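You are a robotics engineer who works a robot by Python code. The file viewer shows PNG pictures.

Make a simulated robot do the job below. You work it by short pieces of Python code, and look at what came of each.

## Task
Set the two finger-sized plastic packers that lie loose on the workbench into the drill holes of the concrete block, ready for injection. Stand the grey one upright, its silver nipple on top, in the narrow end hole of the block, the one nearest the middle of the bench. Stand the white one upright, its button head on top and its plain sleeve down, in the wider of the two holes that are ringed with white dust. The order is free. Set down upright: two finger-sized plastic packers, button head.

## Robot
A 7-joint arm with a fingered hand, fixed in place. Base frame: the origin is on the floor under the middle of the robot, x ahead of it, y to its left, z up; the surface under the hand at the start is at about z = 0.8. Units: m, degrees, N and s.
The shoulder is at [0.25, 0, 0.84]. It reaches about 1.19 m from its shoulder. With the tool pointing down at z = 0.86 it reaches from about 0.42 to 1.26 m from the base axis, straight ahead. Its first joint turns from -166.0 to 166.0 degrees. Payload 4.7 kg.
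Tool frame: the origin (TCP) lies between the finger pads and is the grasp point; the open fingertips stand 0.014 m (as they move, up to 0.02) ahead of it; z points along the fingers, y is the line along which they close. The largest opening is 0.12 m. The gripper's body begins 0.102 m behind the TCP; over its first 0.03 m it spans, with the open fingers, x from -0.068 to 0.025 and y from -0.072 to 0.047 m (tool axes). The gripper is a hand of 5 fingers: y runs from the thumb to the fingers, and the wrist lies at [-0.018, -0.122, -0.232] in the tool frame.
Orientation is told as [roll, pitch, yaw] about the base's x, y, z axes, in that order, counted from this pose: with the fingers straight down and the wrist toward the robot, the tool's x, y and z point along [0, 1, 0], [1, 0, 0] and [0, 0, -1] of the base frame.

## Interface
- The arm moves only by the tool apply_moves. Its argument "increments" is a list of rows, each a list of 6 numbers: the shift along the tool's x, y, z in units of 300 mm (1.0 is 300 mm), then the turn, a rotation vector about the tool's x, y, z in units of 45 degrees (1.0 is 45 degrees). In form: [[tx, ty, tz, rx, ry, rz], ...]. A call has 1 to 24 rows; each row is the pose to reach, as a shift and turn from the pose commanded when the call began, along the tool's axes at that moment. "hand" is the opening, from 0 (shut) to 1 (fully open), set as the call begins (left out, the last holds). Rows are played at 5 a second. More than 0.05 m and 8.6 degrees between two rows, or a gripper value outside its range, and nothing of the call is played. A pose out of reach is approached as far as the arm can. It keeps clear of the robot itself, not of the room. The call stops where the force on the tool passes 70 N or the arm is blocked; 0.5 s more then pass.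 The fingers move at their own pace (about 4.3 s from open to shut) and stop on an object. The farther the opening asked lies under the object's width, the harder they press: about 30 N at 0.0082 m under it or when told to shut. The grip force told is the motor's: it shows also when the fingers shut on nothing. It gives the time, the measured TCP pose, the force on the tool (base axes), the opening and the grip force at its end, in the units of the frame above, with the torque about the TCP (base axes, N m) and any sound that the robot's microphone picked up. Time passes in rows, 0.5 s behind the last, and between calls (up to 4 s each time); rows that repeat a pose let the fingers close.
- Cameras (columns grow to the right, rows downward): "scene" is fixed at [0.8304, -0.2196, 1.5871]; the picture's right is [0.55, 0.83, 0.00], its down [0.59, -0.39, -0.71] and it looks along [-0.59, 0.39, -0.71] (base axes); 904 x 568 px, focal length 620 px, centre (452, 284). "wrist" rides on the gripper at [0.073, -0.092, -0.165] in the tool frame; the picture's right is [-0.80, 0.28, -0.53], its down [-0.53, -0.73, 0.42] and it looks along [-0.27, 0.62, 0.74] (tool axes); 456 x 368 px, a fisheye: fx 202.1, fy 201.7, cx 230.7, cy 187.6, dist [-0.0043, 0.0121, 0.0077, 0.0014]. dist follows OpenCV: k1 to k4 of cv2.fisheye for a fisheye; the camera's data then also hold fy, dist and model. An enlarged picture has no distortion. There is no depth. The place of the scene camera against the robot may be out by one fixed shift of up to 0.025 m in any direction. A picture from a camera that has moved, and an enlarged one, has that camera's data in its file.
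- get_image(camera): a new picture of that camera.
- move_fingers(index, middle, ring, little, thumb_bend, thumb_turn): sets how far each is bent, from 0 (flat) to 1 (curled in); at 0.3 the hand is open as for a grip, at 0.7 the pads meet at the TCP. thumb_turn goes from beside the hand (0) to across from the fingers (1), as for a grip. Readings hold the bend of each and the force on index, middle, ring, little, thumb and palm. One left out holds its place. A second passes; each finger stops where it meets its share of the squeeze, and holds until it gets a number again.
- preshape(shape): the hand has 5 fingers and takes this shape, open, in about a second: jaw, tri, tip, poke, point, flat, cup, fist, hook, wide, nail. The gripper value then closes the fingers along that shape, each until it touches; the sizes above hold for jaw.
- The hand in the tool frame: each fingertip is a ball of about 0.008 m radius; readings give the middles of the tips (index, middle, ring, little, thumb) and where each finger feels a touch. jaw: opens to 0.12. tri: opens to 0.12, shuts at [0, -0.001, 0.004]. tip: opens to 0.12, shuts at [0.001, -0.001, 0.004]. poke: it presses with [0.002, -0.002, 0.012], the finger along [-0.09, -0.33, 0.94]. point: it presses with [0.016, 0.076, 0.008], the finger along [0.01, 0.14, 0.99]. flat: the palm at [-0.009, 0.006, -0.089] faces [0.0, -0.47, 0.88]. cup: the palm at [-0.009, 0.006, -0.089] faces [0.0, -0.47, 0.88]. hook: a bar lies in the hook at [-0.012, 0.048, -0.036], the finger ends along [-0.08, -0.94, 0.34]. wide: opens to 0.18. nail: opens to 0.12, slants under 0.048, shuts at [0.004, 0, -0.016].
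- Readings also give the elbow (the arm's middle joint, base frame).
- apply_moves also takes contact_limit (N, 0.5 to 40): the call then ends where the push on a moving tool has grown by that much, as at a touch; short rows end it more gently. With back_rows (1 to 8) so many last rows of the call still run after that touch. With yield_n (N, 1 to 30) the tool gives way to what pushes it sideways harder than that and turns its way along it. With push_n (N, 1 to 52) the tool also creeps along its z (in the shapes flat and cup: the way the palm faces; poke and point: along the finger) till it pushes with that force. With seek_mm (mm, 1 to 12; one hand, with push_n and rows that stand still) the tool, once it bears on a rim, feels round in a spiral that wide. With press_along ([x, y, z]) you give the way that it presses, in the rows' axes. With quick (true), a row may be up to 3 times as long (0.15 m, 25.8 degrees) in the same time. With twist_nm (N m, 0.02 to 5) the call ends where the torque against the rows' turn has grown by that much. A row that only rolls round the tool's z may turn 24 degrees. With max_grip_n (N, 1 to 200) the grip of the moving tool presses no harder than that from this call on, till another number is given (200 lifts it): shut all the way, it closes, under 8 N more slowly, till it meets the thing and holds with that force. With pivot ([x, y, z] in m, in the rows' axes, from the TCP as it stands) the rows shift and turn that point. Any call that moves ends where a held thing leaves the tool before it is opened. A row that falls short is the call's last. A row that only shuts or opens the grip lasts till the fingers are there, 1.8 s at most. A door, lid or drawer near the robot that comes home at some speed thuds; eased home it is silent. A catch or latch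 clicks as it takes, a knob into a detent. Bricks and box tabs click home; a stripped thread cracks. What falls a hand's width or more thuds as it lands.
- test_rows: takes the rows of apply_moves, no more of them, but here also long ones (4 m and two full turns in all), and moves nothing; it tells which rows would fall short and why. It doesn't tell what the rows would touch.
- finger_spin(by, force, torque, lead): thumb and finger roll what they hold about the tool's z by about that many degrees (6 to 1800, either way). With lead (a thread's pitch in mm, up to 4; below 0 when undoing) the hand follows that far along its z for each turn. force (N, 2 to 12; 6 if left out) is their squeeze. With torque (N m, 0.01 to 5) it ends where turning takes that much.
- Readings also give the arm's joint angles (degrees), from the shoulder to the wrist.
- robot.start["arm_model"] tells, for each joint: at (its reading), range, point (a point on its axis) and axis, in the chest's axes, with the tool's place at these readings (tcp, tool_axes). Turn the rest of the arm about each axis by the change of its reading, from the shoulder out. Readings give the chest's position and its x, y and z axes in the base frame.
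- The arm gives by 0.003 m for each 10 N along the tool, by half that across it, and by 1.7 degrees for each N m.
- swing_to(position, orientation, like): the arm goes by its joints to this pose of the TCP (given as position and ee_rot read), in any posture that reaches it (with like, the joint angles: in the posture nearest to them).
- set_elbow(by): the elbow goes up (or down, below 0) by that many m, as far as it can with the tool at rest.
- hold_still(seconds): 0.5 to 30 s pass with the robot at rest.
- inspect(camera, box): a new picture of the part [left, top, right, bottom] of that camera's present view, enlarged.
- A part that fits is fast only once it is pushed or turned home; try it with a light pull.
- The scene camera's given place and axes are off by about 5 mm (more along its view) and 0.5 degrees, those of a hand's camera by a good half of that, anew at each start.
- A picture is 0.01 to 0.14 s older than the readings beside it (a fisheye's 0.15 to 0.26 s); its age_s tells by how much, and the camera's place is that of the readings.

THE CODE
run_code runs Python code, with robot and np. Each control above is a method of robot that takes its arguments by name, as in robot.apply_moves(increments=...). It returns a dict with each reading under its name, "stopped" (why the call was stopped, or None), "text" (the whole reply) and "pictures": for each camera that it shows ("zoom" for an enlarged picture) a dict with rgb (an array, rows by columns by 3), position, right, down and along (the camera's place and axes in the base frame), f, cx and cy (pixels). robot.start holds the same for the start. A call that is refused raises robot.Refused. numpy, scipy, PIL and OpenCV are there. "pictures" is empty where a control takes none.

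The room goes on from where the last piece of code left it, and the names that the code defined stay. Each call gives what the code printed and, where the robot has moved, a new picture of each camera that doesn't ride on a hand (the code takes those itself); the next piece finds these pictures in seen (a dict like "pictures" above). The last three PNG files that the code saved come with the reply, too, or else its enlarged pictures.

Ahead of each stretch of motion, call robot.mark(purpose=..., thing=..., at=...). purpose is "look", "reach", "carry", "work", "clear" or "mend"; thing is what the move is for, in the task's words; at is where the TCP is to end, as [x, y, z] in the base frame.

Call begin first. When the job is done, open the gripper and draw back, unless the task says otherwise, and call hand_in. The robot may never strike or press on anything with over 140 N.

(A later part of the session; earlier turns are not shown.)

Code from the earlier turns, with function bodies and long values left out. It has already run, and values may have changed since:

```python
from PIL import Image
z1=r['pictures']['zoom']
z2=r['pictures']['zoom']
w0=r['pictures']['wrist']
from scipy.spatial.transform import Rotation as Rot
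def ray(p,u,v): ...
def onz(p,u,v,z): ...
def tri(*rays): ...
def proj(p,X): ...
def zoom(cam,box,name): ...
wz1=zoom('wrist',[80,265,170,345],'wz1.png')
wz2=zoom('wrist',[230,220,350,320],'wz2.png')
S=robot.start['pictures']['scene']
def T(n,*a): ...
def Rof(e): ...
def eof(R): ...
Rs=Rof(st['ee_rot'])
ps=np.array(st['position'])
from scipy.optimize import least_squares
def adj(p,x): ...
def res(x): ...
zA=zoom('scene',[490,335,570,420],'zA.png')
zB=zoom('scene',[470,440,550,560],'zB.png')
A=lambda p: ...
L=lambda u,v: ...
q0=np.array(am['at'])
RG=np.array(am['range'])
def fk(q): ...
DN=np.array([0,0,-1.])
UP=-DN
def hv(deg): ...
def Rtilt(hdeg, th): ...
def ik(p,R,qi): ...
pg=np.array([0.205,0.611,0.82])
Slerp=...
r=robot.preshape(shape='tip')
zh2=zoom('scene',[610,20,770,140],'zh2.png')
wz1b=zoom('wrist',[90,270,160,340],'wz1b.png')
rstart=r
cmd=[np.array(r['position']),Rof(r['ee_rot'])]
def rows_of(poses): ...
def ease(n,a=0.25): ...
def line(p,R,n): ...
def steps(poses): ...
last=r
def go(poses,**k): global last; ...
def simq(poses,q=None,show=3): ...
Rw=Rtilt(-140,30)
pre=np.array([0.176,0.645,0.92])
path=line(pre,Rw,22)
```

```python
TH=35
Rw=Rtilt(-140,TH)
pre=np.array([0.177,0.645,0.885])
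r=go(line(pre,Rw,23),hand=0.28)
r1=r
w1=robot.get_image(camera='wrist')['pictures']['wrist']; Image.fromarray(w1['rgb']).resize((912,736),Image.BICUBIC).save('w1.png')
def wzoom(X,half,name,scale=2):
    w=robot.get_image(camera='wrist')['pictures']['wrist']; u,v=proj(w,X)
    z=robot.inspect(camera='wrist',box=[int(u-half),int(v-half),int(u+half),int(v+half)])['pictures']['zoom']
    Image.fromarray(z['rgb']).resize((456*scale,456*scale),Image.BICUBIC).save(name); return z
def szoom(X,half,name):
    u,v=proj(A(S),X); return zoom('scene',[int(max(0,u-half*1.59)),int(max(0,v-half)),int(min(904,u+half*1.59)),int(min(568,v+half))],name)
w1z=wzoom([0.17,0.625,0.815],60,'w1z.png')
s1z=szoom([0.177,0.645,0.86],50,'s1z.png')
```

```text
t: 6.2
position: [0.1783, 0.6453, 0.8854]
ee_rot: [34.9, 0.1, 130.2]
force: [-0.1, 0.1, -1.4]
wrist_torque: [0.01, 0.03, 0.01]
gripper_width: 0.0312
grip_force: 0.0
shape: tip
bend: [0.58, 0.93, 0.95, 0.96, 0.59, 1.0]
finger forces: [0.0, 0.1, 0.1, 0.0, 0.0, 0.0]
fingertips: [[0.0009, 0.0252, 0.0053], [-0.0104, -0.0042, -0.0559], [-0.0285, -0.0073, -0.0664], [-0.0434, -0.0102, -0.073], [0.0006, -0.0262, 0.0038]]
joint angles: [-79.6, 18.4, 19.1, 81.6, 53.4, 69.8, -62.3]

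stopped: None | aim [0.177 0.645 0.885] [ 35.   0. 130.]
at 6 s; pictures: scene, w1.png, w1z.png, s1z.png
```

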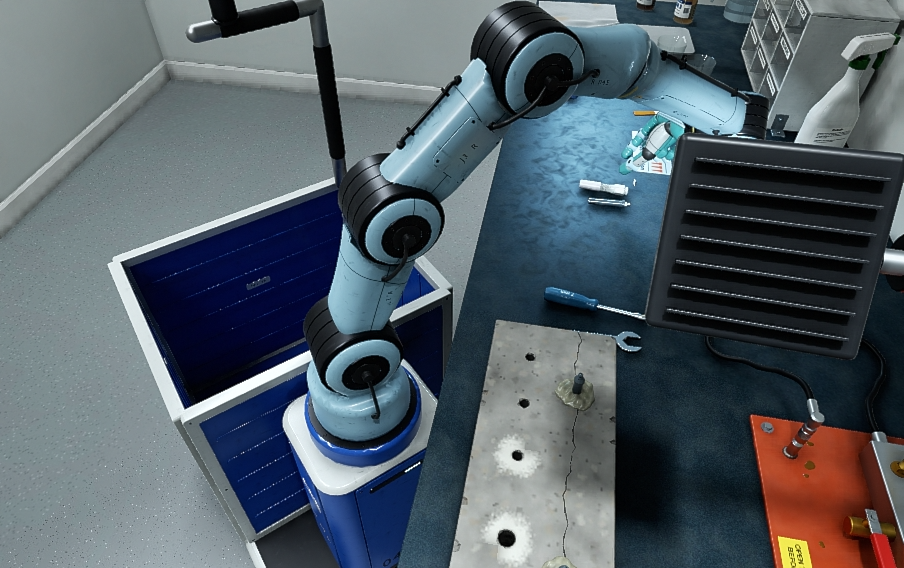

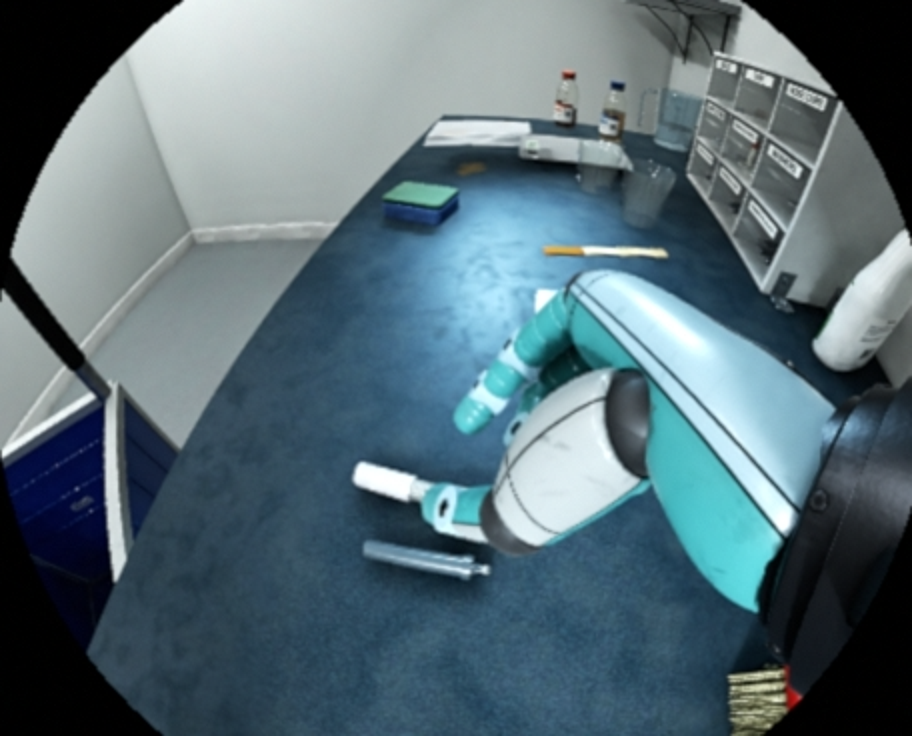

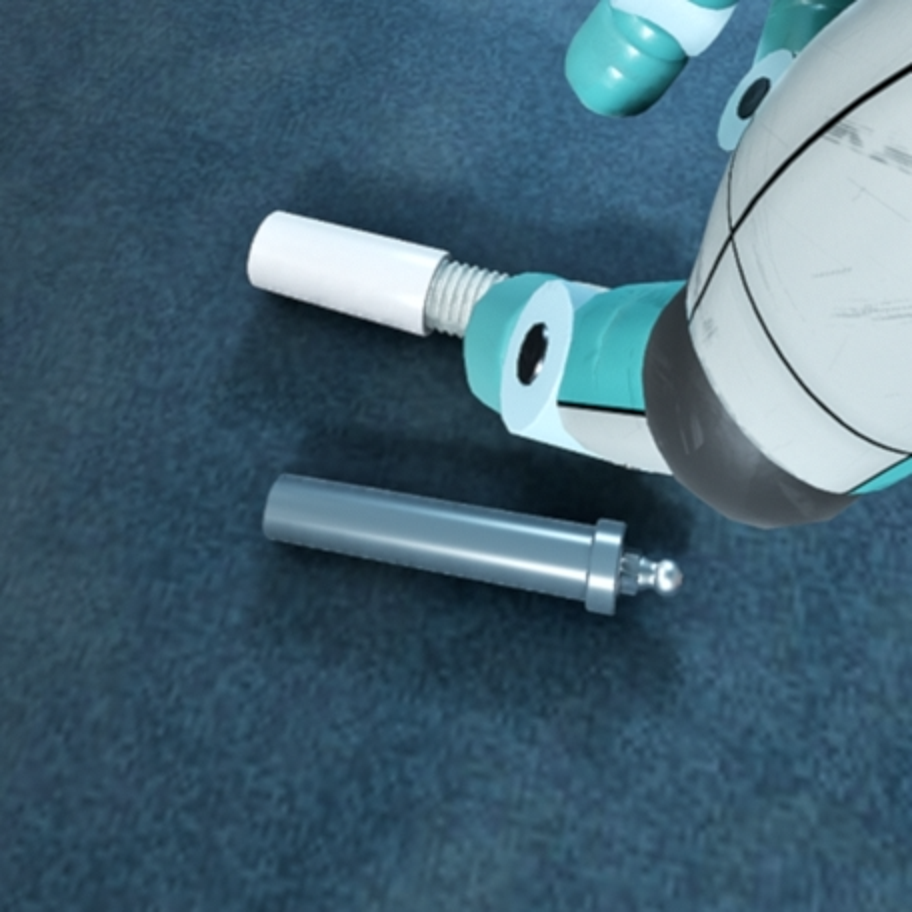

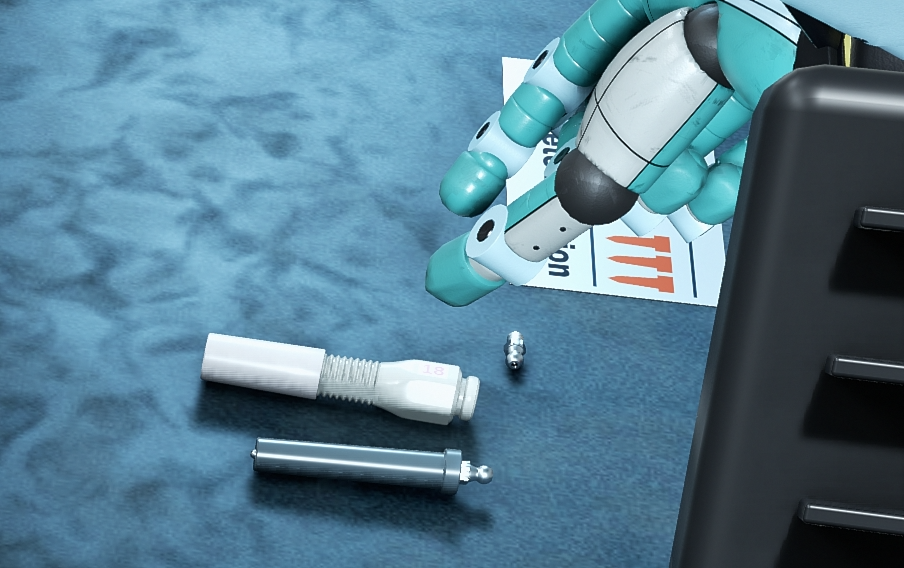

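```python
wa=zoom('wrist',[180,70,340,160],'wa.png'); Image.fromarray(wa['rgb']).resize((912,912),Image.BICUBIC).save('wa.png')
sa=zoom('scene',[525,50,685,140],'sa.png')
Image.fromarray(wz1b['rgb']).resize((912,912),Image.BICUBIC).save('wz1b.png')
H=lambda p,u,v:(p,(u+.5)/2-.5,(v+.5)/2-.5)
T('ball',H(w1z,666,578),(wz1b,338,51))
T('ball3',H(w1z,666,578),(wz1b,338,51),(A(z1),619,389))
R1=Rof(r1['ee_rot']);p1=np.array(r1['position'])
for i in (0,4):
    X=p1+R1@np.array(r1['fingertips'][i]); print(proj(A(s1z),X),proj(w1z,X)*2)
print(R1.T@(w1['position']-p1), Rs.T@(w0['position']-ps))
```

```text
ball [0.2214 0.631  0.8296] [0.0016 0.0016]
ball3 [0.2204 0.6311 0.8134] [0.0035 0.0026 0.0013]
[464.3808 196.0675] [597.7062  75.4128]
[455.3962 275.5217] [512.155  346.4585]
[ 0.0738 -0.0922 -0.1642] [ 0.074  -0.0915 -0.1659]
at 6 s; pictures: wa.png, sa.png, wz1b.png
```

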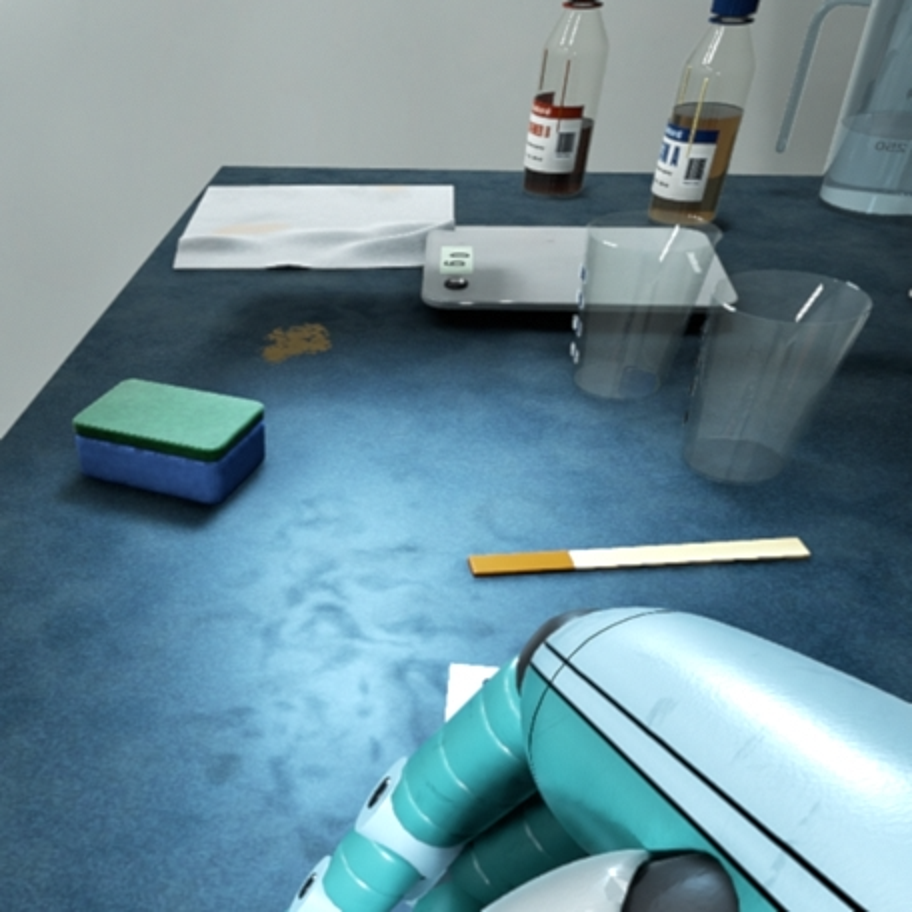

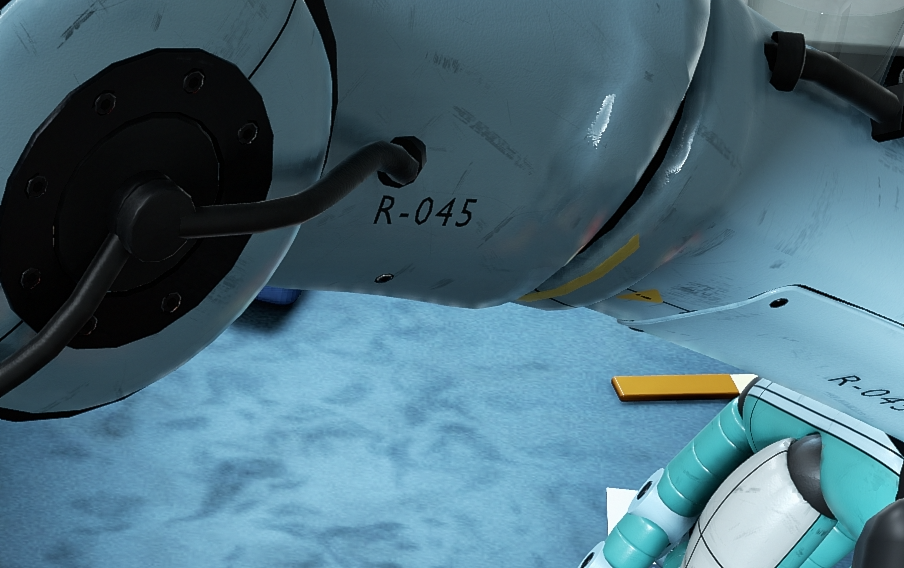

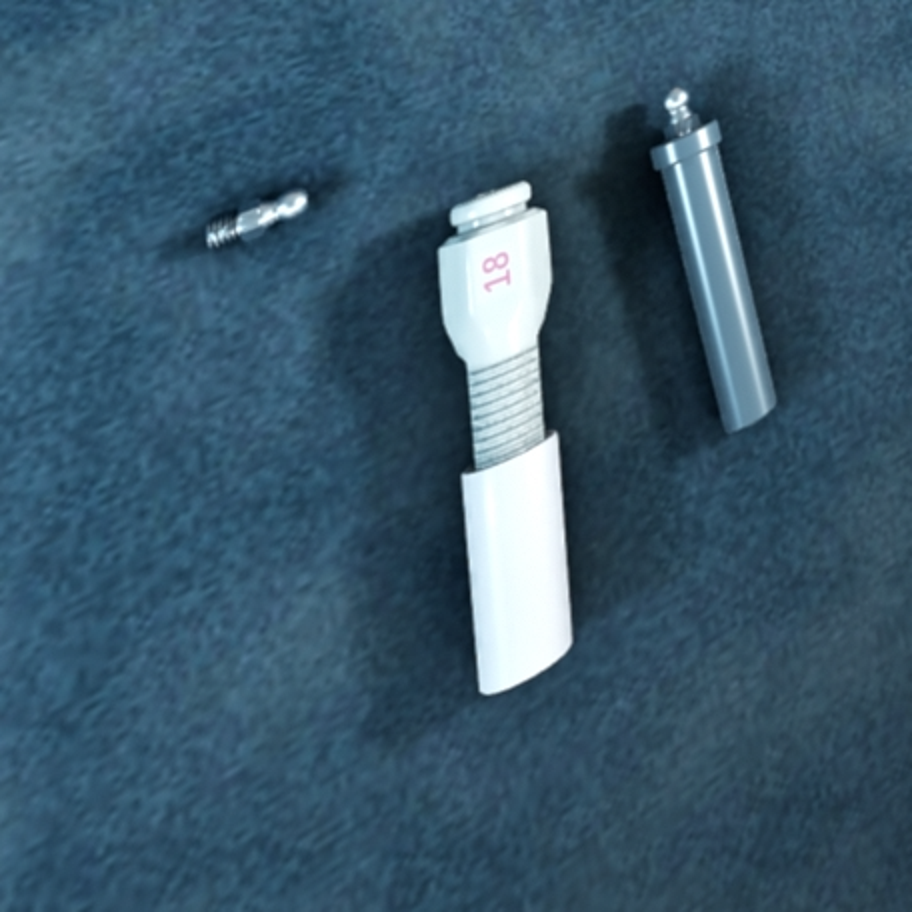

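```python
def isw(p): return np.linalg.norm(p['position']-S['position'])>0.01
def cal(p,x):
    if not isw(p): return adj(p,x[:6])
    q=dict(p); C=np.array([p['right'],p['down'],p['along']]).T
    q['position']=p['position']+C@x[6:9]; C2=C@Rot.from_rotvec(x[9:12]).as_matrix()
    q['right'],q['down'],q['along']=C2.T; return q
def tipw(r,i): return np.array(r['position'])+Rof(r['ee_rot'])@np.array(r['fingertips'][i])
PTS={
'gball':[(z1,619,389),(s1z,484,474.5),H(wz1b,677,99),H(w1z,666,578)],
'gend':[(z1,270,361),(s1z,256,455),H(wz1b,751,417),H(w1z,275,507)],
'gcollar':[(z1,570,385),H(wz1b,686,143),H(w1z,606,566)],
'wend':[(z1,191,208),(s1z,205,357),H(wz1b,527,668),H(w1z,264,249)],
'wsl':[(z1,367,235),(s1z,321.5,373),H(wz1b,510,453),H(w1z,435,293)],
'wbtn':[(z1,597,272),(s1z,471,398),H(wz1b,491,203)],
'loose':[(z1,667,213),H(wz1b,293,203)],
'card':[(z1,659,96),(wz1,50,164)],
'card2':[(s1z,502,57),H(wa,450,664)],
'stick':[(zh2,186,443),(sa,615,389),H(wa,471,566)],
'stick2':[(zh2,286,440),H(wa,572,559)],
'scaleT':[(zh2,133,110),H(wa,456,283)],
'blk':[(z2,338,42),(wz2,319,231)],
'h1':[(z2,410,121),(wz2,319,143)],
}
KN=[((zh2,537,494),tipw(rstart,0)),((zh2,229,324),tipw(rstart,4)),((s1z,468,189),tipw(r1,0)),((s1z,457,275),tipw(r1,4)),(H(w1z,619,62),tipw(r1,0)),(H(w1z,528,343),tipw(r1,4))]
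def BA(x0=np.zeros(12),verbose=True):
    def f(x):
        r=[]
        for k,obs in PTS.items():
            rs=[ray(cal(o[0],x),*o[1:]) for o in obs]; X,_=tri(*rs)
            for o,d in rs: r+=list(np.cross(X-o,d)/(0.0006+0.001*np.linalg.norm(X-o)))
        for a,X in KN:
            o,d=ray(cal(a[0],x),*a[1:]); r+=list(np.cross(X-o,d)/0.002)
        return np.r_[r,x[:3]/0.015,x[3:6]/0.007,x[6:9]/0.003,x[9:12]/0.005]
    s=least_squares(f,x0,x_scale=0.005); x=s.x; print(x,s.cost)
    out={}
    for k,obs in PTS.items():
        out[k],e=tri(*[ray(cal(o[0],x),*o[1:]) for o in obs])
        if verbose: print(k,out[k],np.round(e,4))
    if verbose:
        for a,X in KN:
            o,d=ray(cal(a[0],x),*a[1:]); print('tip',round(np.linalg.norm(np.cross(X-o,d)),4))
    return x,out
xc,W=BA()
C=lambda p:cal(p,xc)
```

```text
[ 0.0039  0.012  -0.016   0.0008 -0.0057 -0.0017 -0.0027  0.0015 -0.0016  0.0001 -0.001   0.0016] 4.638318696122773
gball [0.2189 0.6311 0.8092] [0.0003 0.0003 0.0004 0.0003]
gend [0.1641 0.5749 0.8062] [0.0003 0.0003 0.0002 0.0002]
gcollar [0.211  0.6233 0.8087] [0.0001 0.0002 0.0002]
wend [0.1129 0.5963 0.8091] [0.0003 0.0001 0.0003 0.0002]
wsl [0.1448 0.623  0.8102] [0.0003 0.0003 0.0001 0.0001]
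wbtn [0.1856 0.6571 0.8107] [0.0003 0.0002 0.0002]
loose [0.1728 0.6947 0.8044] [0.0003 0.0003]
card [0.1339 0.7323 0.8007] [0.0001 0.0001]
card2 [0.0199 0.843  0.8025] [0.0001 0.0001]
stick [-0.0378  0.9075  0.7995] [0.0001 0.0001 0.0001]
stick2 [-0.0165  0.9586  0.7953] [0.0002 0.0002]
scaleT [-0.3002  1.1233  0.8216] [0.0006 0.0006]
blk [0.3841 0.1725 0.9073] [0.0001 0.0001]
h1 [0.4649 0.1688 0.9104] [0.0002 0.0002]
tip 0.0028
tip 0.001
tip 0.0005
tip 0.0017
tip 0.0012
tip 0.0015
at 6 s; pictures: none, as the robot has not moved
```

```python
aw=(W['wend']-W['wbtn']);aw/=np.linalg.norm(aw)
gw=W['wend']-aw*0.080
MID=np.array([0.0008,-0.0005,0.0046])
tgt=gw-Rw@MID+Rw[:,1]*0.0007; print(gw,tgt)
r=go(line(tgt+UP*0.018,Rw,6),hand=0.25)
w2z=wzoom(gw,50,'w2z.png'); s2z=szoom(gw,40,'s2z.png')
print(tipw(r,0),tipw(r,4),(tipw(r,0)+tipw(r,4))/2)
```

```text
[0.1743 0.6476 0.8104] [0.176  0.6506 0.8137]
t: 7.7
position: [0.177, 0.651, 0.8307]
ee_rot: [34.8, 0.2, 130.1]
force: [0.9, 0.4, 0.1]
wrist_torque: [-0.02, -0.01, 0.0]
gripper_width: 0.0291
grip_force: 0.1
shape: tip
bend: [0.59, 0.93, 0.95, 0.96, 0.6, 1.0]
finger forces: [0.0, 0.0, 0.1, 0.0, 0.0, 0.0]
fingertips: [[0.0009, 0.024, 0.0047], [-0.0098, -0.004, -0.0572], [-0.0285, -0.0073, -0.0664], [-0.0434, -0.0102, -0.073], [0.0009, -0.0242, 0.0038]]
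joint angles: [-79.8, 20.7, 21.5, 81.8, 55.1, 66.8, -66.5]

stopped: None | aim [0.176  0.6506 0.8317] [ 35.   0. 130.]
[0.1589 0.6671 0.8273] [0.1904 0.6306 0.8282] [0.1747 0.6489 0.8277]
at 8 s; pictures: scene, w2z.png, s2z.png
```

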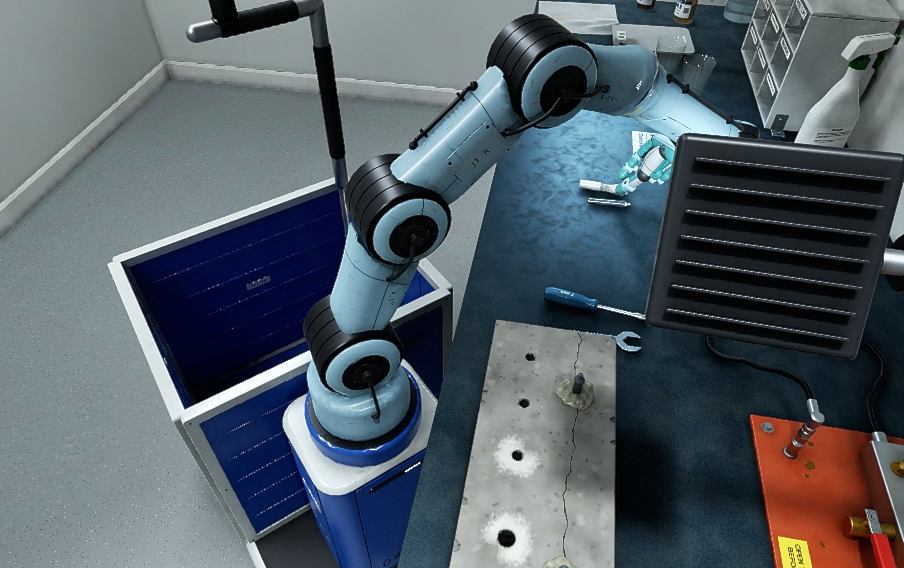

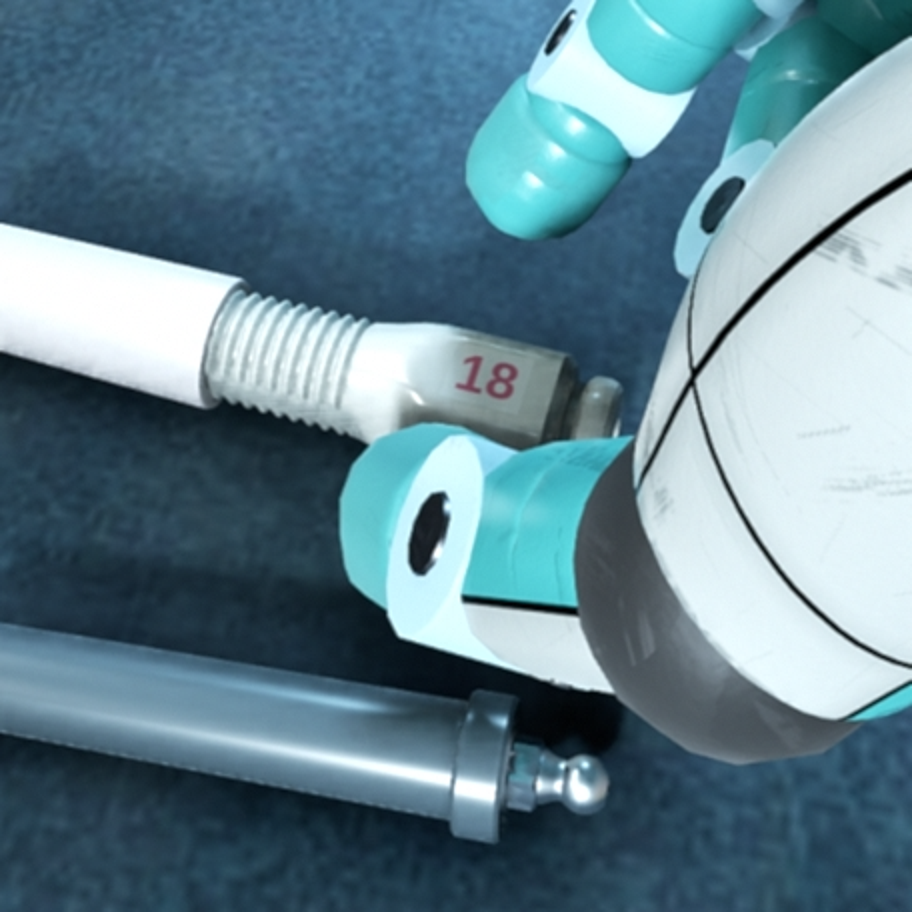

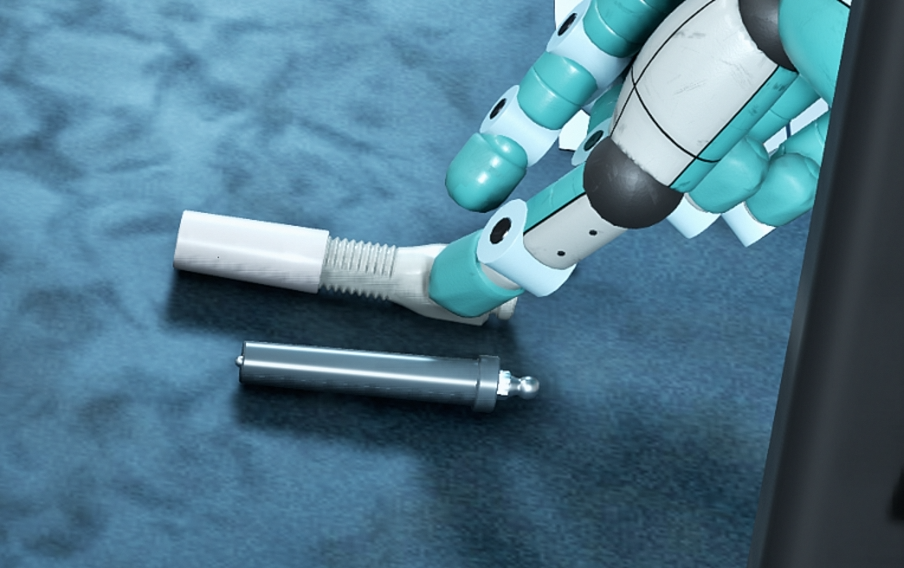

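```python
r2=r
PTS['gball'].append(H(w2z,583,784)); PTS['gcollar'].append(H(w2z,484,766)); PTS['wsl'].append(H(w2z,224,343))
KN+=[(H(w2z,533,174),tipw(r2,0)),((s2z,481,178),tipw(r2,0)),((s2z,467,280),tipw(r2,4))]
xc,W=BA(xc,False); print(W['wend'],W['wbtn'])
print(proj(C(w2z),gw)*2,proj(C(w2z),tipw(r2,0))*2,proj(C(w2z),tipw(r2,4))*2)
r=go(line(tgt+np.array([-0.0005,-0.0005,0.0007]),Rw,4),contact_limit=3)
w3z=wzoom(gw,50,'w3z.png'); s3z=szoom(gw,40,'s3z.png')
print(tipw(r,0),tipw(r,4),(tipw(r,0)+tipw(r,4))/2)
```

```text
[ 0.005   0.0084 -0.0132  0.0003 -0.0064 -0.0027 -0.0026  0.0011 -0.0016 -0.0013 -0.0007  0.0027] 6.489887825357744
[0.1124 0.5963 0.8078] [0.1856 0.6573 0.8095]
[484.8388 401.3617] [538.8471 179.986 ] [432.833 514.662]
t: 8.9
position: [0.1755, 0.6491, 0.8155]
ee_rot: [34.8, 0.2, 130.1]
force: [-0.1, 0.2, 0.7]
wrist_torque: [0.01, -0.03, 0.01]
gripper_width: 0.0291
grip_force: 0.0
shape: tip
bend: [0.59, 0.93, 0.95, 0.96, 0.6, 1.0]
finger forces: [0.0, 0.0, 0.1, 0.0, 1.2, 0.0]
fingertips: [[0.0009, 0.024, 0.0047], [-0.0098, -0.004, -0.0572], [-0.0285, -0.0073, -0.0664], [-0.0434, -0.0102, -0.073], [0.0005, -0.0231, 0.0041]]
touch: [-, -, -, -, [-0.0064, -0.0256, 0.014]]
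joint angles: [-79.8, 21.1, 22.5, 82.2, 55.7, 65.8, -68.1]

stopped: None | aim [0.1755 0.6501 0.8144] [ 35.   0. 130.]
[0.1574 0.6652 0.8121] [0.1883 0.6297 0.8125] [0.1729 0.6474 0.8123]
at 9 s; pictures: scene, w3z.png, s3z.png
```

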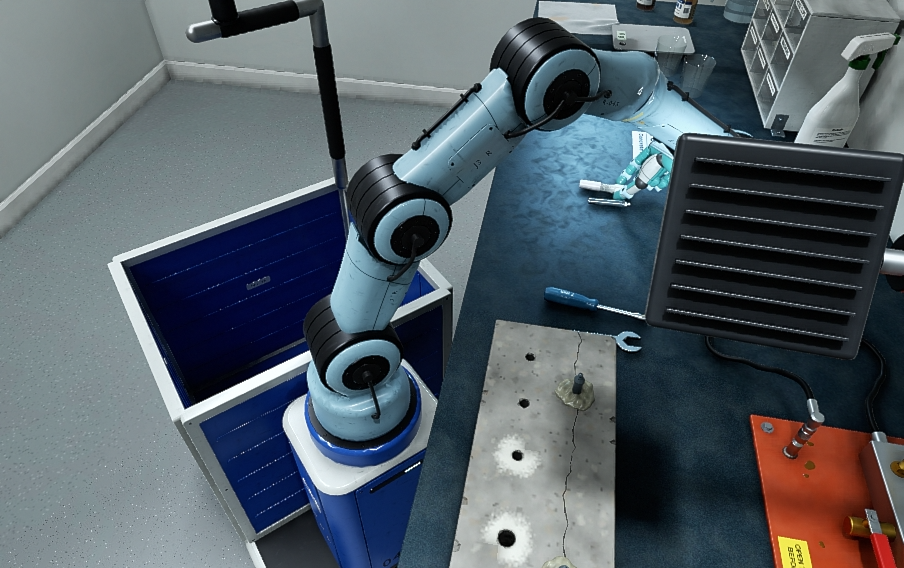

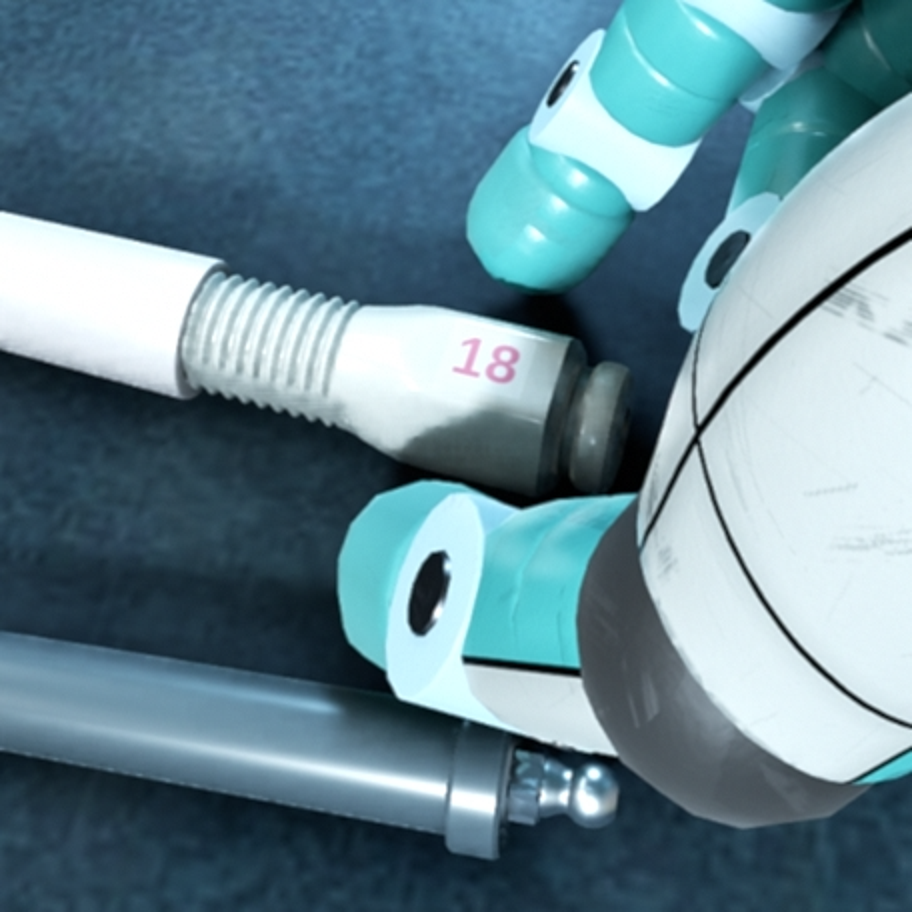

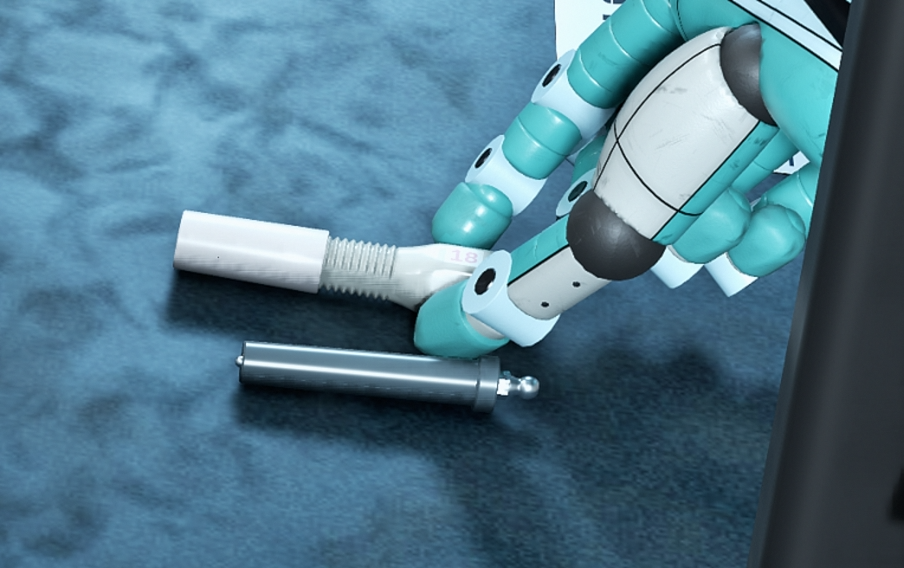

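```python
p=cmd[0]+np.array([0.0008,0.0007,0.0002])
r=go([(p,Rw)]*3,hand=0.0,max_grip_n=12)
w4z=wzoom(gw+aw*0.025,60,'w4z.png'); s4z=szoom(gw,40,'s4z.png')
print(tipw(r,0),tipw(r,4),(tipw(r,0)+tipw(r,4))/2)
```

```text
t: 10.1
position: [0.1772, 0.6514, 0.8143]
ee_rot: [34.8, 0.3, 130.1]
force: [-0.5, 0.8, 3.0]
mean force: [-0.3, -0.16, 2.88]
wrist_torque: [-0.04, -0.01, -0.01]
gripper_width: 0.0155
grip_force: 11.6
shape: tip
bend: [0.65, 0.96, 0.97, 0.98, 0.63, 1.0]
finger forces: [10.9, 0.1, 0.0, 0.1, 11.2, 0.0]
fingertips: [[0.0016, 0.014, 0.0052], [-0.0102, -0.0031, -0.0611], [-0.029, -0.0081, -0.0703], [-0.0436, -0.009, -0.0767], [0.0013, -0.019, 0.0038]]
touch: [[0.0004, 0.009, 0.0055], -, -, -, [-0.0009, -0.014, 0.0054]]
joint angles: [-79.7, 21.3, 22.4, 82.1, 55.7, 65.8, -68.0]

stopped: None | aim [0.1763 0.6508 0.8146] [ 35.   0. 130.]
[0.1649 0.6593 0.8109] [0.187  0.6348 0.812 ] [0.1759 0.6471 0.8114]
at 10 s; pictures: scene, w4z.png, s4z.png
```

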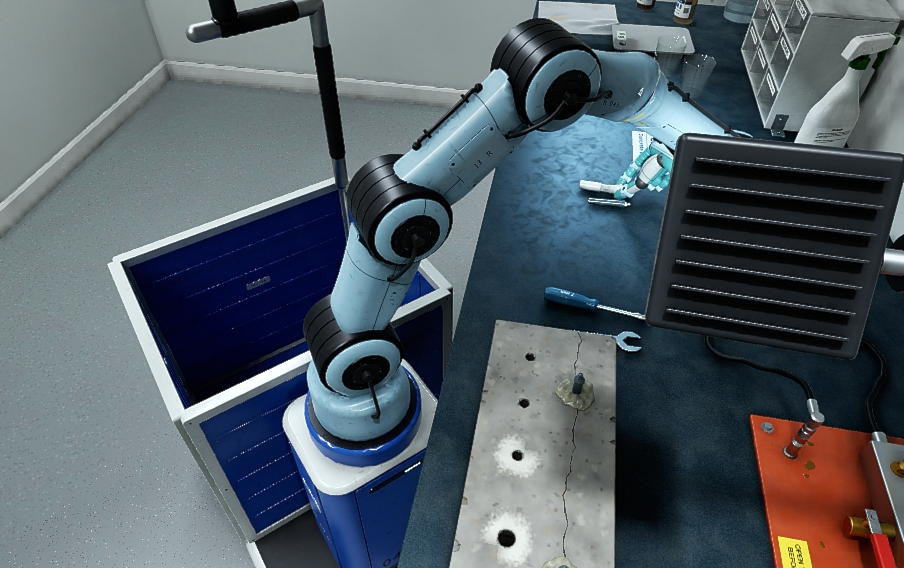

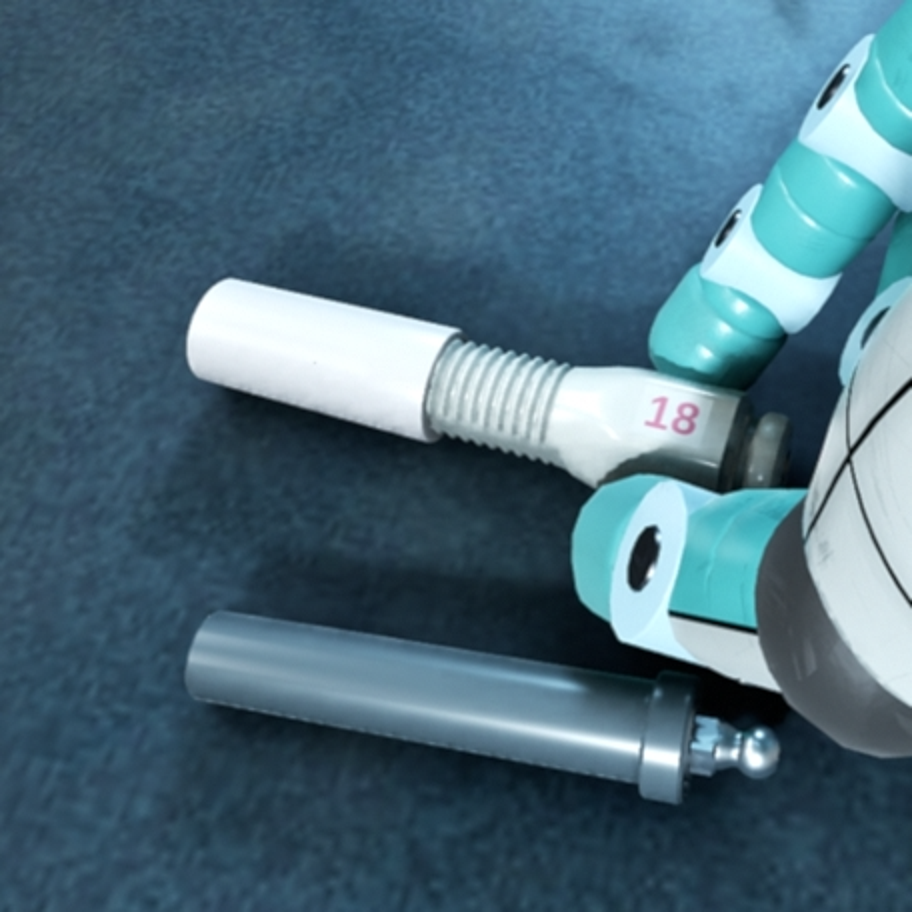

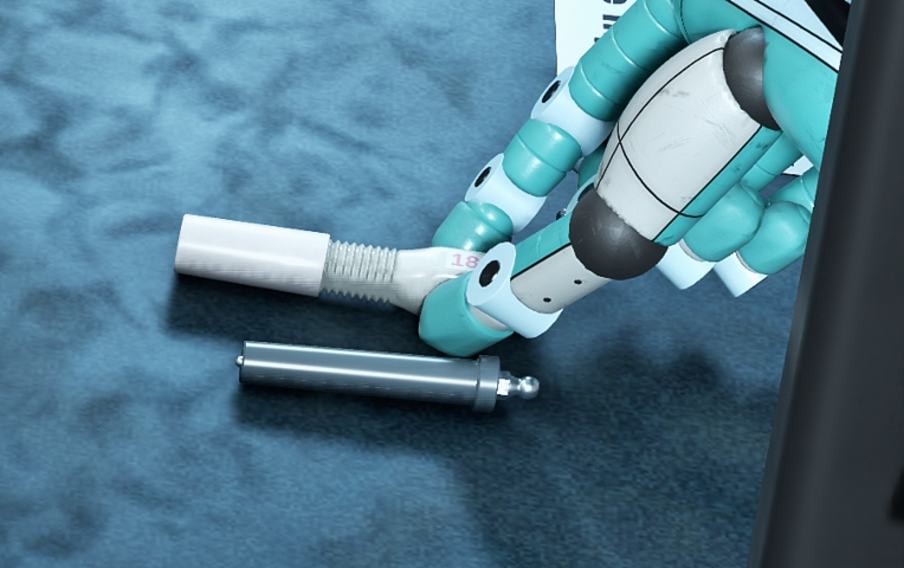

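```python
r4=r
robot.mark(purpose='carry',thing='white packer',at=[0.643,-0.007,0.95])
r=go(line(cmd[0]+UP*0.06,Rw,5))
r5=r
w5z=wzoom(gw+aw*0.025+UP*.06,60,'w5z.png'); s5z=szoom(gw+UP*.06,40,'s5z.png')
def carry(p1,hd0,th0,hd1,th1,n,ctrl):
    P=[cmd[0]]+[np.array(c) for c in ctrl]+[np.array(p1)]
    from math import comb
    m=len(P)-1
    return [(sum(comb(m,i)*s**i*(1-s)**(m-i)*P[i] for i in range(m+1)),Rtilt(hd0+(hd1-hd0)*s,th0+(th1-th0)*s)) for s in ease(n)]
for hd in (-245,-260):
    path=carry([0.640,-0.005,1.03],-140,TH,hd,TH-90,24,[[0.19,0.63,1.03],[0.52,0.36,1.10]])
    print(steps(path)); simq(path); print(robot.test_rows(increments=rows_of(path))['text'])
```

```text
t: 11.6
position: [0.1769, 0.6513, 0.8736]
ee_rot: [34.8, 0.2, 130.1]
force: [0.4, -0.9, 0.5]
wrist_torque: [0.03, -0.03, 0.02]
gripper_width: 0.0154
grip_force: 5.2
shape: tip
bend: [0.65, 1.0, 1.0, 1.0, 0.63, 1.0]
finger forces: [5.4, 0.0, 0.0, 0.0, 4.8, 0.1]
fingertips: [[0.0008, 0.0146, 0.005], [-0.0094, -0.0027, -0.0691], [-0.0296, -0.0052, -0.0772], [-0.0443, -0.0068, -0.0833], [0.0, -0.0191, 0.0032]]
touch: [[-0.0001, 0.0087, 0.0052], -, -, -, [-0.0012, -0.0134, 0.0061]]
joint angles: [-79.8, 19.2, 19.8, 80.8, 53.6, 69.2, -62.7]

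stopped: None | aim [0.1763 0.6508 0.8746] [ 35.   0. 130.]
(np.float64(0.05694250877320321), np.float64(7.030778096743277))
0 [-80.  18.  20.  82.  54.  68. -62.] 0.0 tcp [0.177 0.65  0.88 ] wrist [0.37 0.64 1.06] elb [0.3  0.25 1.24]
3 [-80.   9.  20.  88.  51.  58. -57.] 0.0 tcp [0.189 0.638 0.918] wrist [0.35 0.59 1.12] elb [0.28 0.19 1.27]
6 [-80.  -4.  17.  98.  36.  44. -40.] 0.0 tcp [0.236 0.593 0.973] wrist [0.33 0.49 1.2 ] elb [0.26 0.08 1.31]
9 [-80. -15.  14. 106.   7.  39. -12.] 0.0 tcp [0.31  0.517 1.016] wrist [0.32 0.39 1.25] elb [ 0.25 -0.03  1.32]
12 [-77. -25.  13. 112. -21.  45.  10.] 0.0 tcp [0.399 0.415 1.045] wrist [0.32 0.31 1.27] elb [ 0.23 -0.11  1.31]
15 [-69. -33.  13. 118. -39.  53.  19.] 0.0 tcp [0.492 0.291 1.057] wrist [0.34 0.24 1.27] elb [ 0.19 -0.16  1.29]
18 [-51. -38.  14. 124. -52.  54.  19.] 0.0 tcp [0.577 0.146 1.052] wrist [0.39 0.18 1.24] elb [ 0.12 -0.16  1.27]
21 [-33. -39.  18. 127. -65.  49.  21.] 0.0 tcp [0.628 0.03  1.036] wrist [0.44 0.12 1.19] elb [ 0.08 -0.11  1.27]
23 [-28. -39.  19. 128. -69.  47.  23.] 0.0 tcp [ 0.64  -0.005  1.03 ] wrist [0.45 0.11 1.18] elb [ 0.08 -0.09  1.27]
every row is in reach
fingertips at the last pose, as now bent (base frame): [[0.655, -0.001, 1.028], [0.616, 0.04, 1.079], [0.616, 0.035, 1.1], [0.616, 0.032, 1.115], [0.624, -0.015, 1.03]]
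(np.float64(0.05694250877320321), np.float64(7.625820650079305))
0 [-80.  18.  20.  82.  54.  68. -62.] 0.0 tcp [0.177 0.65  0.88 ] wrist [0.37 0.64 1.06] elb [0.3  0.25 1.24]
3 [-80.   9.  20.  88.  51.  56. -56.] 0.0 tcp [0.189 0.638 0.918] wrist [0.35 0.59 1.12] elb [0.28 0.19 1.27]
6 [-81.  -5.  17.  99.  34.  41. -36.] 0.0 tcp [0.236 0.593 0.973] wrist [0.33 0.48 1.2 ] elb [0.26 0.07 1.31]
9 [-82. -16.  14. 107.  -1.  38.  -0.] 0.0 tcp [0.31  0.517 1.016] wrist [0.31 0.39 1.25] elb [ 0.25 -0.03  1.32]
12 [-80. -24.  13. 111. -28.  49.  24.] 0.0 tcp [0.399 0.415 1.045] wrist [0.31 0.32 1.27] elb [ 0.23 -0.1   1.31]
15 [-72. -30.  13. 116. -44.  61.  32.] 0.0 tcp [0.492 0.291 1.057] wrist [0.34 0.27 1.27] elb [ 0.2  -0.14  1.3 ]
18 [-55. -33.  14. 121. -56.  66.  32.] 0.0 tcp [0.577 0.146 1.052] wrist [0.4  0.22 1.24] elb [ 0.15 -0.14  1.29]
21 [-38. -32.  17. 123. -66.  64.  33.] 0.0 tcp [0.628 0.03  1.036] wrist [0.47 0.17 1.19] elb [ 0.13 -0.09  1.29]
23 [-32. -31.  18. 124. -69.  63.  34.] 0.0 tcp [ 0.64  -0.005  1.03 ] wrist [0.49 0.15 1.18] elb [ 0.14 -0.07  1.29]
every row is in reach
fingertips at the last pose, as now bent (base frame): [[0.656, -0.005, 1.028], [0.628, 0.045, 1.079], [0.627, 0.04, 1.1], [0.626, 0.037, 1.115], [0.622, -0.01, 1.03]]
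at 12 s; pictures: scene, w5z.png, s5z.png
```

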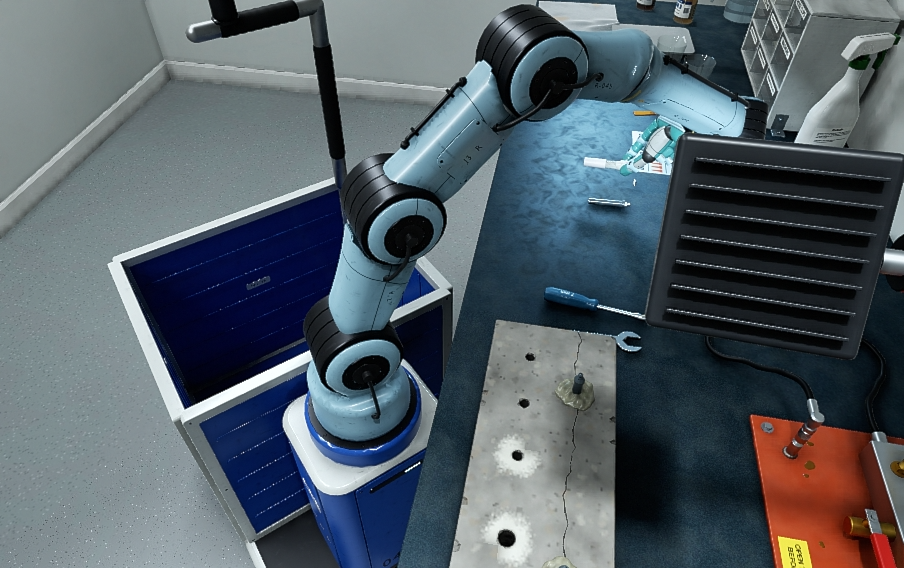

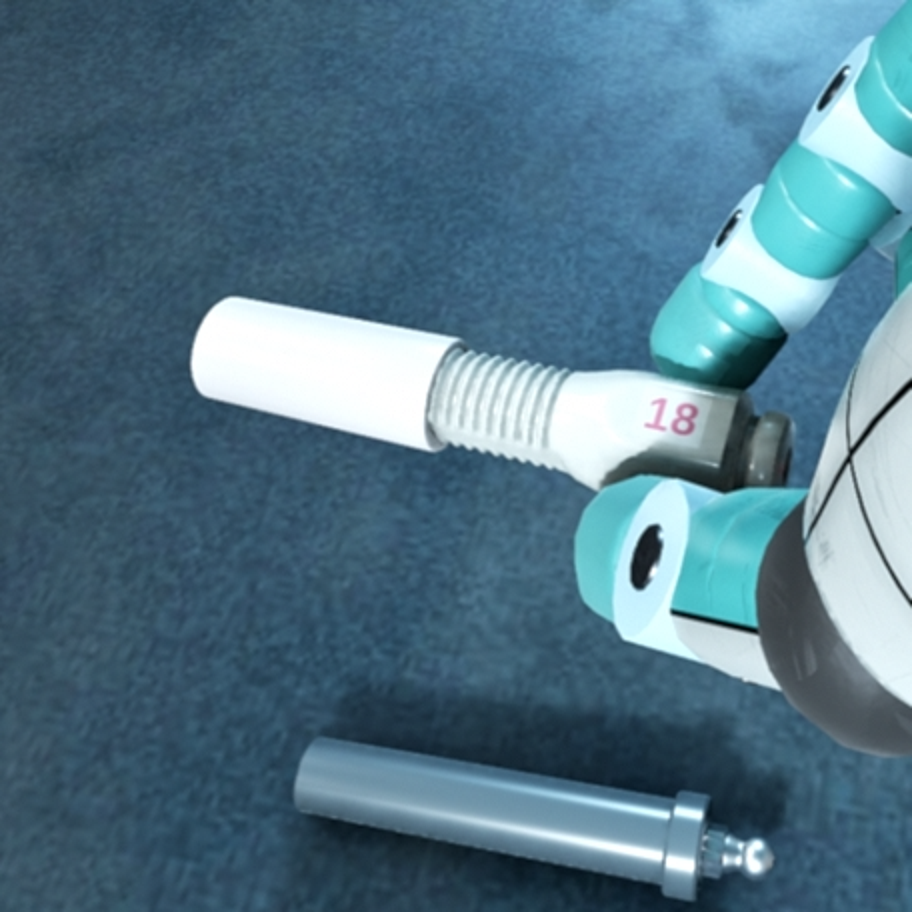

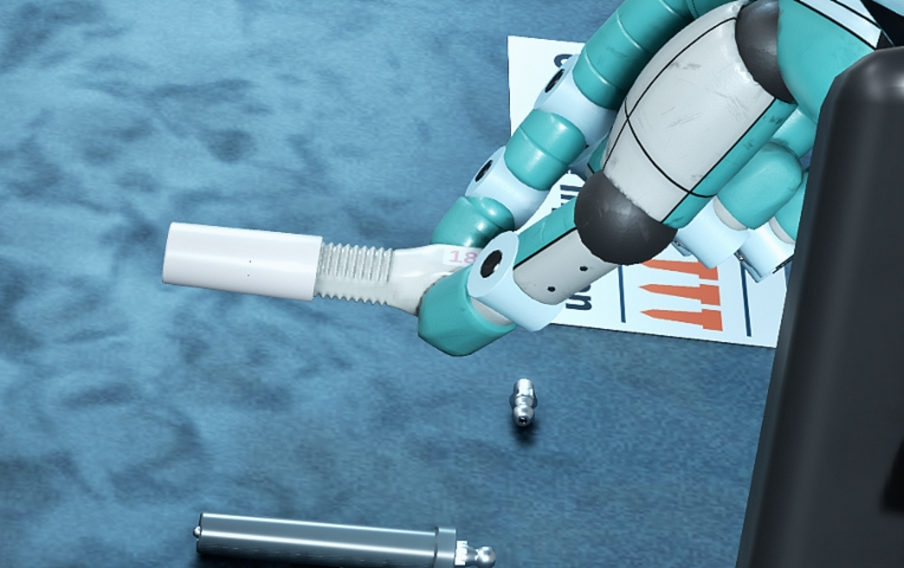

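```python
T('pole foot',(C(S),338,160),(C(w1),40,182))
print(onz(C(S),318,8,1.1),onz(C(S),190,35,1.1))
from math import comb
def carry(p1,hd0,th0,hd1,th1,n,ctrl,a=0.2):
    P=[cmd[0]]+[np.array(c) for c in ctrl]+[np.array(p1)]; m=len(P)-1
    ss=np.linspace(0,1,300); X=np.array([sum(comb(m,i)*s**i*(1-s)**(m-i)*P[i] for i in range(m+1)) for s in ss])
    Lc=np.r_[0,np.cumsum(np.linalg.norm(np.diff(X,axis=0),axis=1))]; Lc/=Lc[-1]
    D=Rot.from_matrix(cmd[1]@Rtilt(hd0,th0).T).as_rotvec()
    return [(np.array([np.interp(s,Lc,X[:,k]) for k in range(3)]),Rot.from_rotvec(D*(1-s)).as_matrix()@Rtilt(hd0+(hd1-hd0)*s,th0+(th1-th0)*s)) for s in ease(n,a)]
print(onz(C(zB),435,469,0.91),onz(C(zA),453,150,0.91))
HD=-252
path=carry([0.640,-0.004,1.025],-140,TH,HD,TH-90,24,[[0.22,0.59,1.02],[0.52,0.16,1.14]])
print(steps(path)); simq(path,show=2); print(robot.test_rows(increments=rows_of(path))['text'])
```

```text
pole foot [-0.3292  0.252   0.7504] [0.0038 0.0038]
[-0.313   0.2515  1.1   ] [-0.3274  0.0098  1.1   ]
[ 0.6432 -0.0091  0.91  ] [0.466  0.1665 0.91  ]
(np.float64(0.04189239430150032), np.float64(6.9963752384299385))
0 [-80.  17.  20.  82.  54.  68. -62.] 0.0 tcp [0.179 0.646 0.884] wrist [0.37 0.64 1.07] elb [0.3  0.25 1.24]
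2 [-78.   9.  20.  88.  52.  62. -59.] 0.0 tcp [0.198 0.621 0.919] wrist [0.37 0.59 1.11] elb [0.29 0.19 1.27]
4 [-76.  -3.  19.  98.  46.  54. -53.] 0.0 tcp [0.235 0.567 0.963] wrist [0.37 0.49 1.17] elb [0.27 0.09 1.31]
6 [-74. -15.  17. 106.  35.  47. -43.] 0.0 tcp [0.279 0.505 0.997] wrist [0.37 0.4  1.22] elb [ 0.25 -0.01  1.32]
8 [-72. -24.  14. 112.  20.  44. -28.] 0.0 tcp [0.325 0.44  1.024] wrist [0.36 0.32 1.25] elb [ 0.22 -0.09  1.31]
10 [-70. -31.  12. 116.   2.  45. -13.] 0.0 tcp [0.372 0.373 1.045] wrist [0.34 0.25 1.28] elb [ 0.19 -0.15  1.29]
12 [-67. -36.  11. 119. -14.  49.  -0.] 0.0 tcp [0.419 0.306 1.059] wrist [0.34 0.21 1.29] elb [ 0.17 -0.19  1.27]
14 [-63. -40.  10. 121. -27.  54.   7.] 0.0 tcp [0.467 0.238 1.068] wrist [0.34 0.17 1.29] elb [ 0.14 -0.21  1.26]
16 [-56. -41.  11. 123. -38.  57.  11.] 0.0 tcp [0.515 0.17  1.071] wrist [0.35 0.15 1.28] elb [ 0.11 -0.21  1.25]
18 [-47. -41.  13. 125. -49.  56.  15.] 0.0 tcp [0.564 0.102 1.065] wrist [0.38 0.14 1.25] elb [ 0.09 -0.17  1.26]
20 [-37. -39.  17. 125. -60.  55.  21.] 0.0 tcp [0.609 0.039 1.048] wrist [0.43 0.13 1.21] elb [ 0.08 -0.13  1.27]
22 [-32. -37.  20. 125. -68.  55.  28.] 0.0 tcp [0.634 0.004 1.03 ] wrist [0.46 0.13 1.18] elb [ 0.1  -0.09  1.28]
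23 [-31. -36.  21. 125. -70.  55.  29.] 0.0 tcp [ 0.64  -0.004  1.025] wrist [0.47 0.13 1.17] elb [ 0.11 -0.09  1.28]
every row is in reach
fingertips at the last pose, as now bent (base frame): [[0.656, -0.002, 1.023], [0.622, 0.044, 1.074], [0.621, 0.039, 1.095], [0.62, 0.035, 1.11], [0.623, -0.012, 1.025]]
at 12 s; pictures: scene
```

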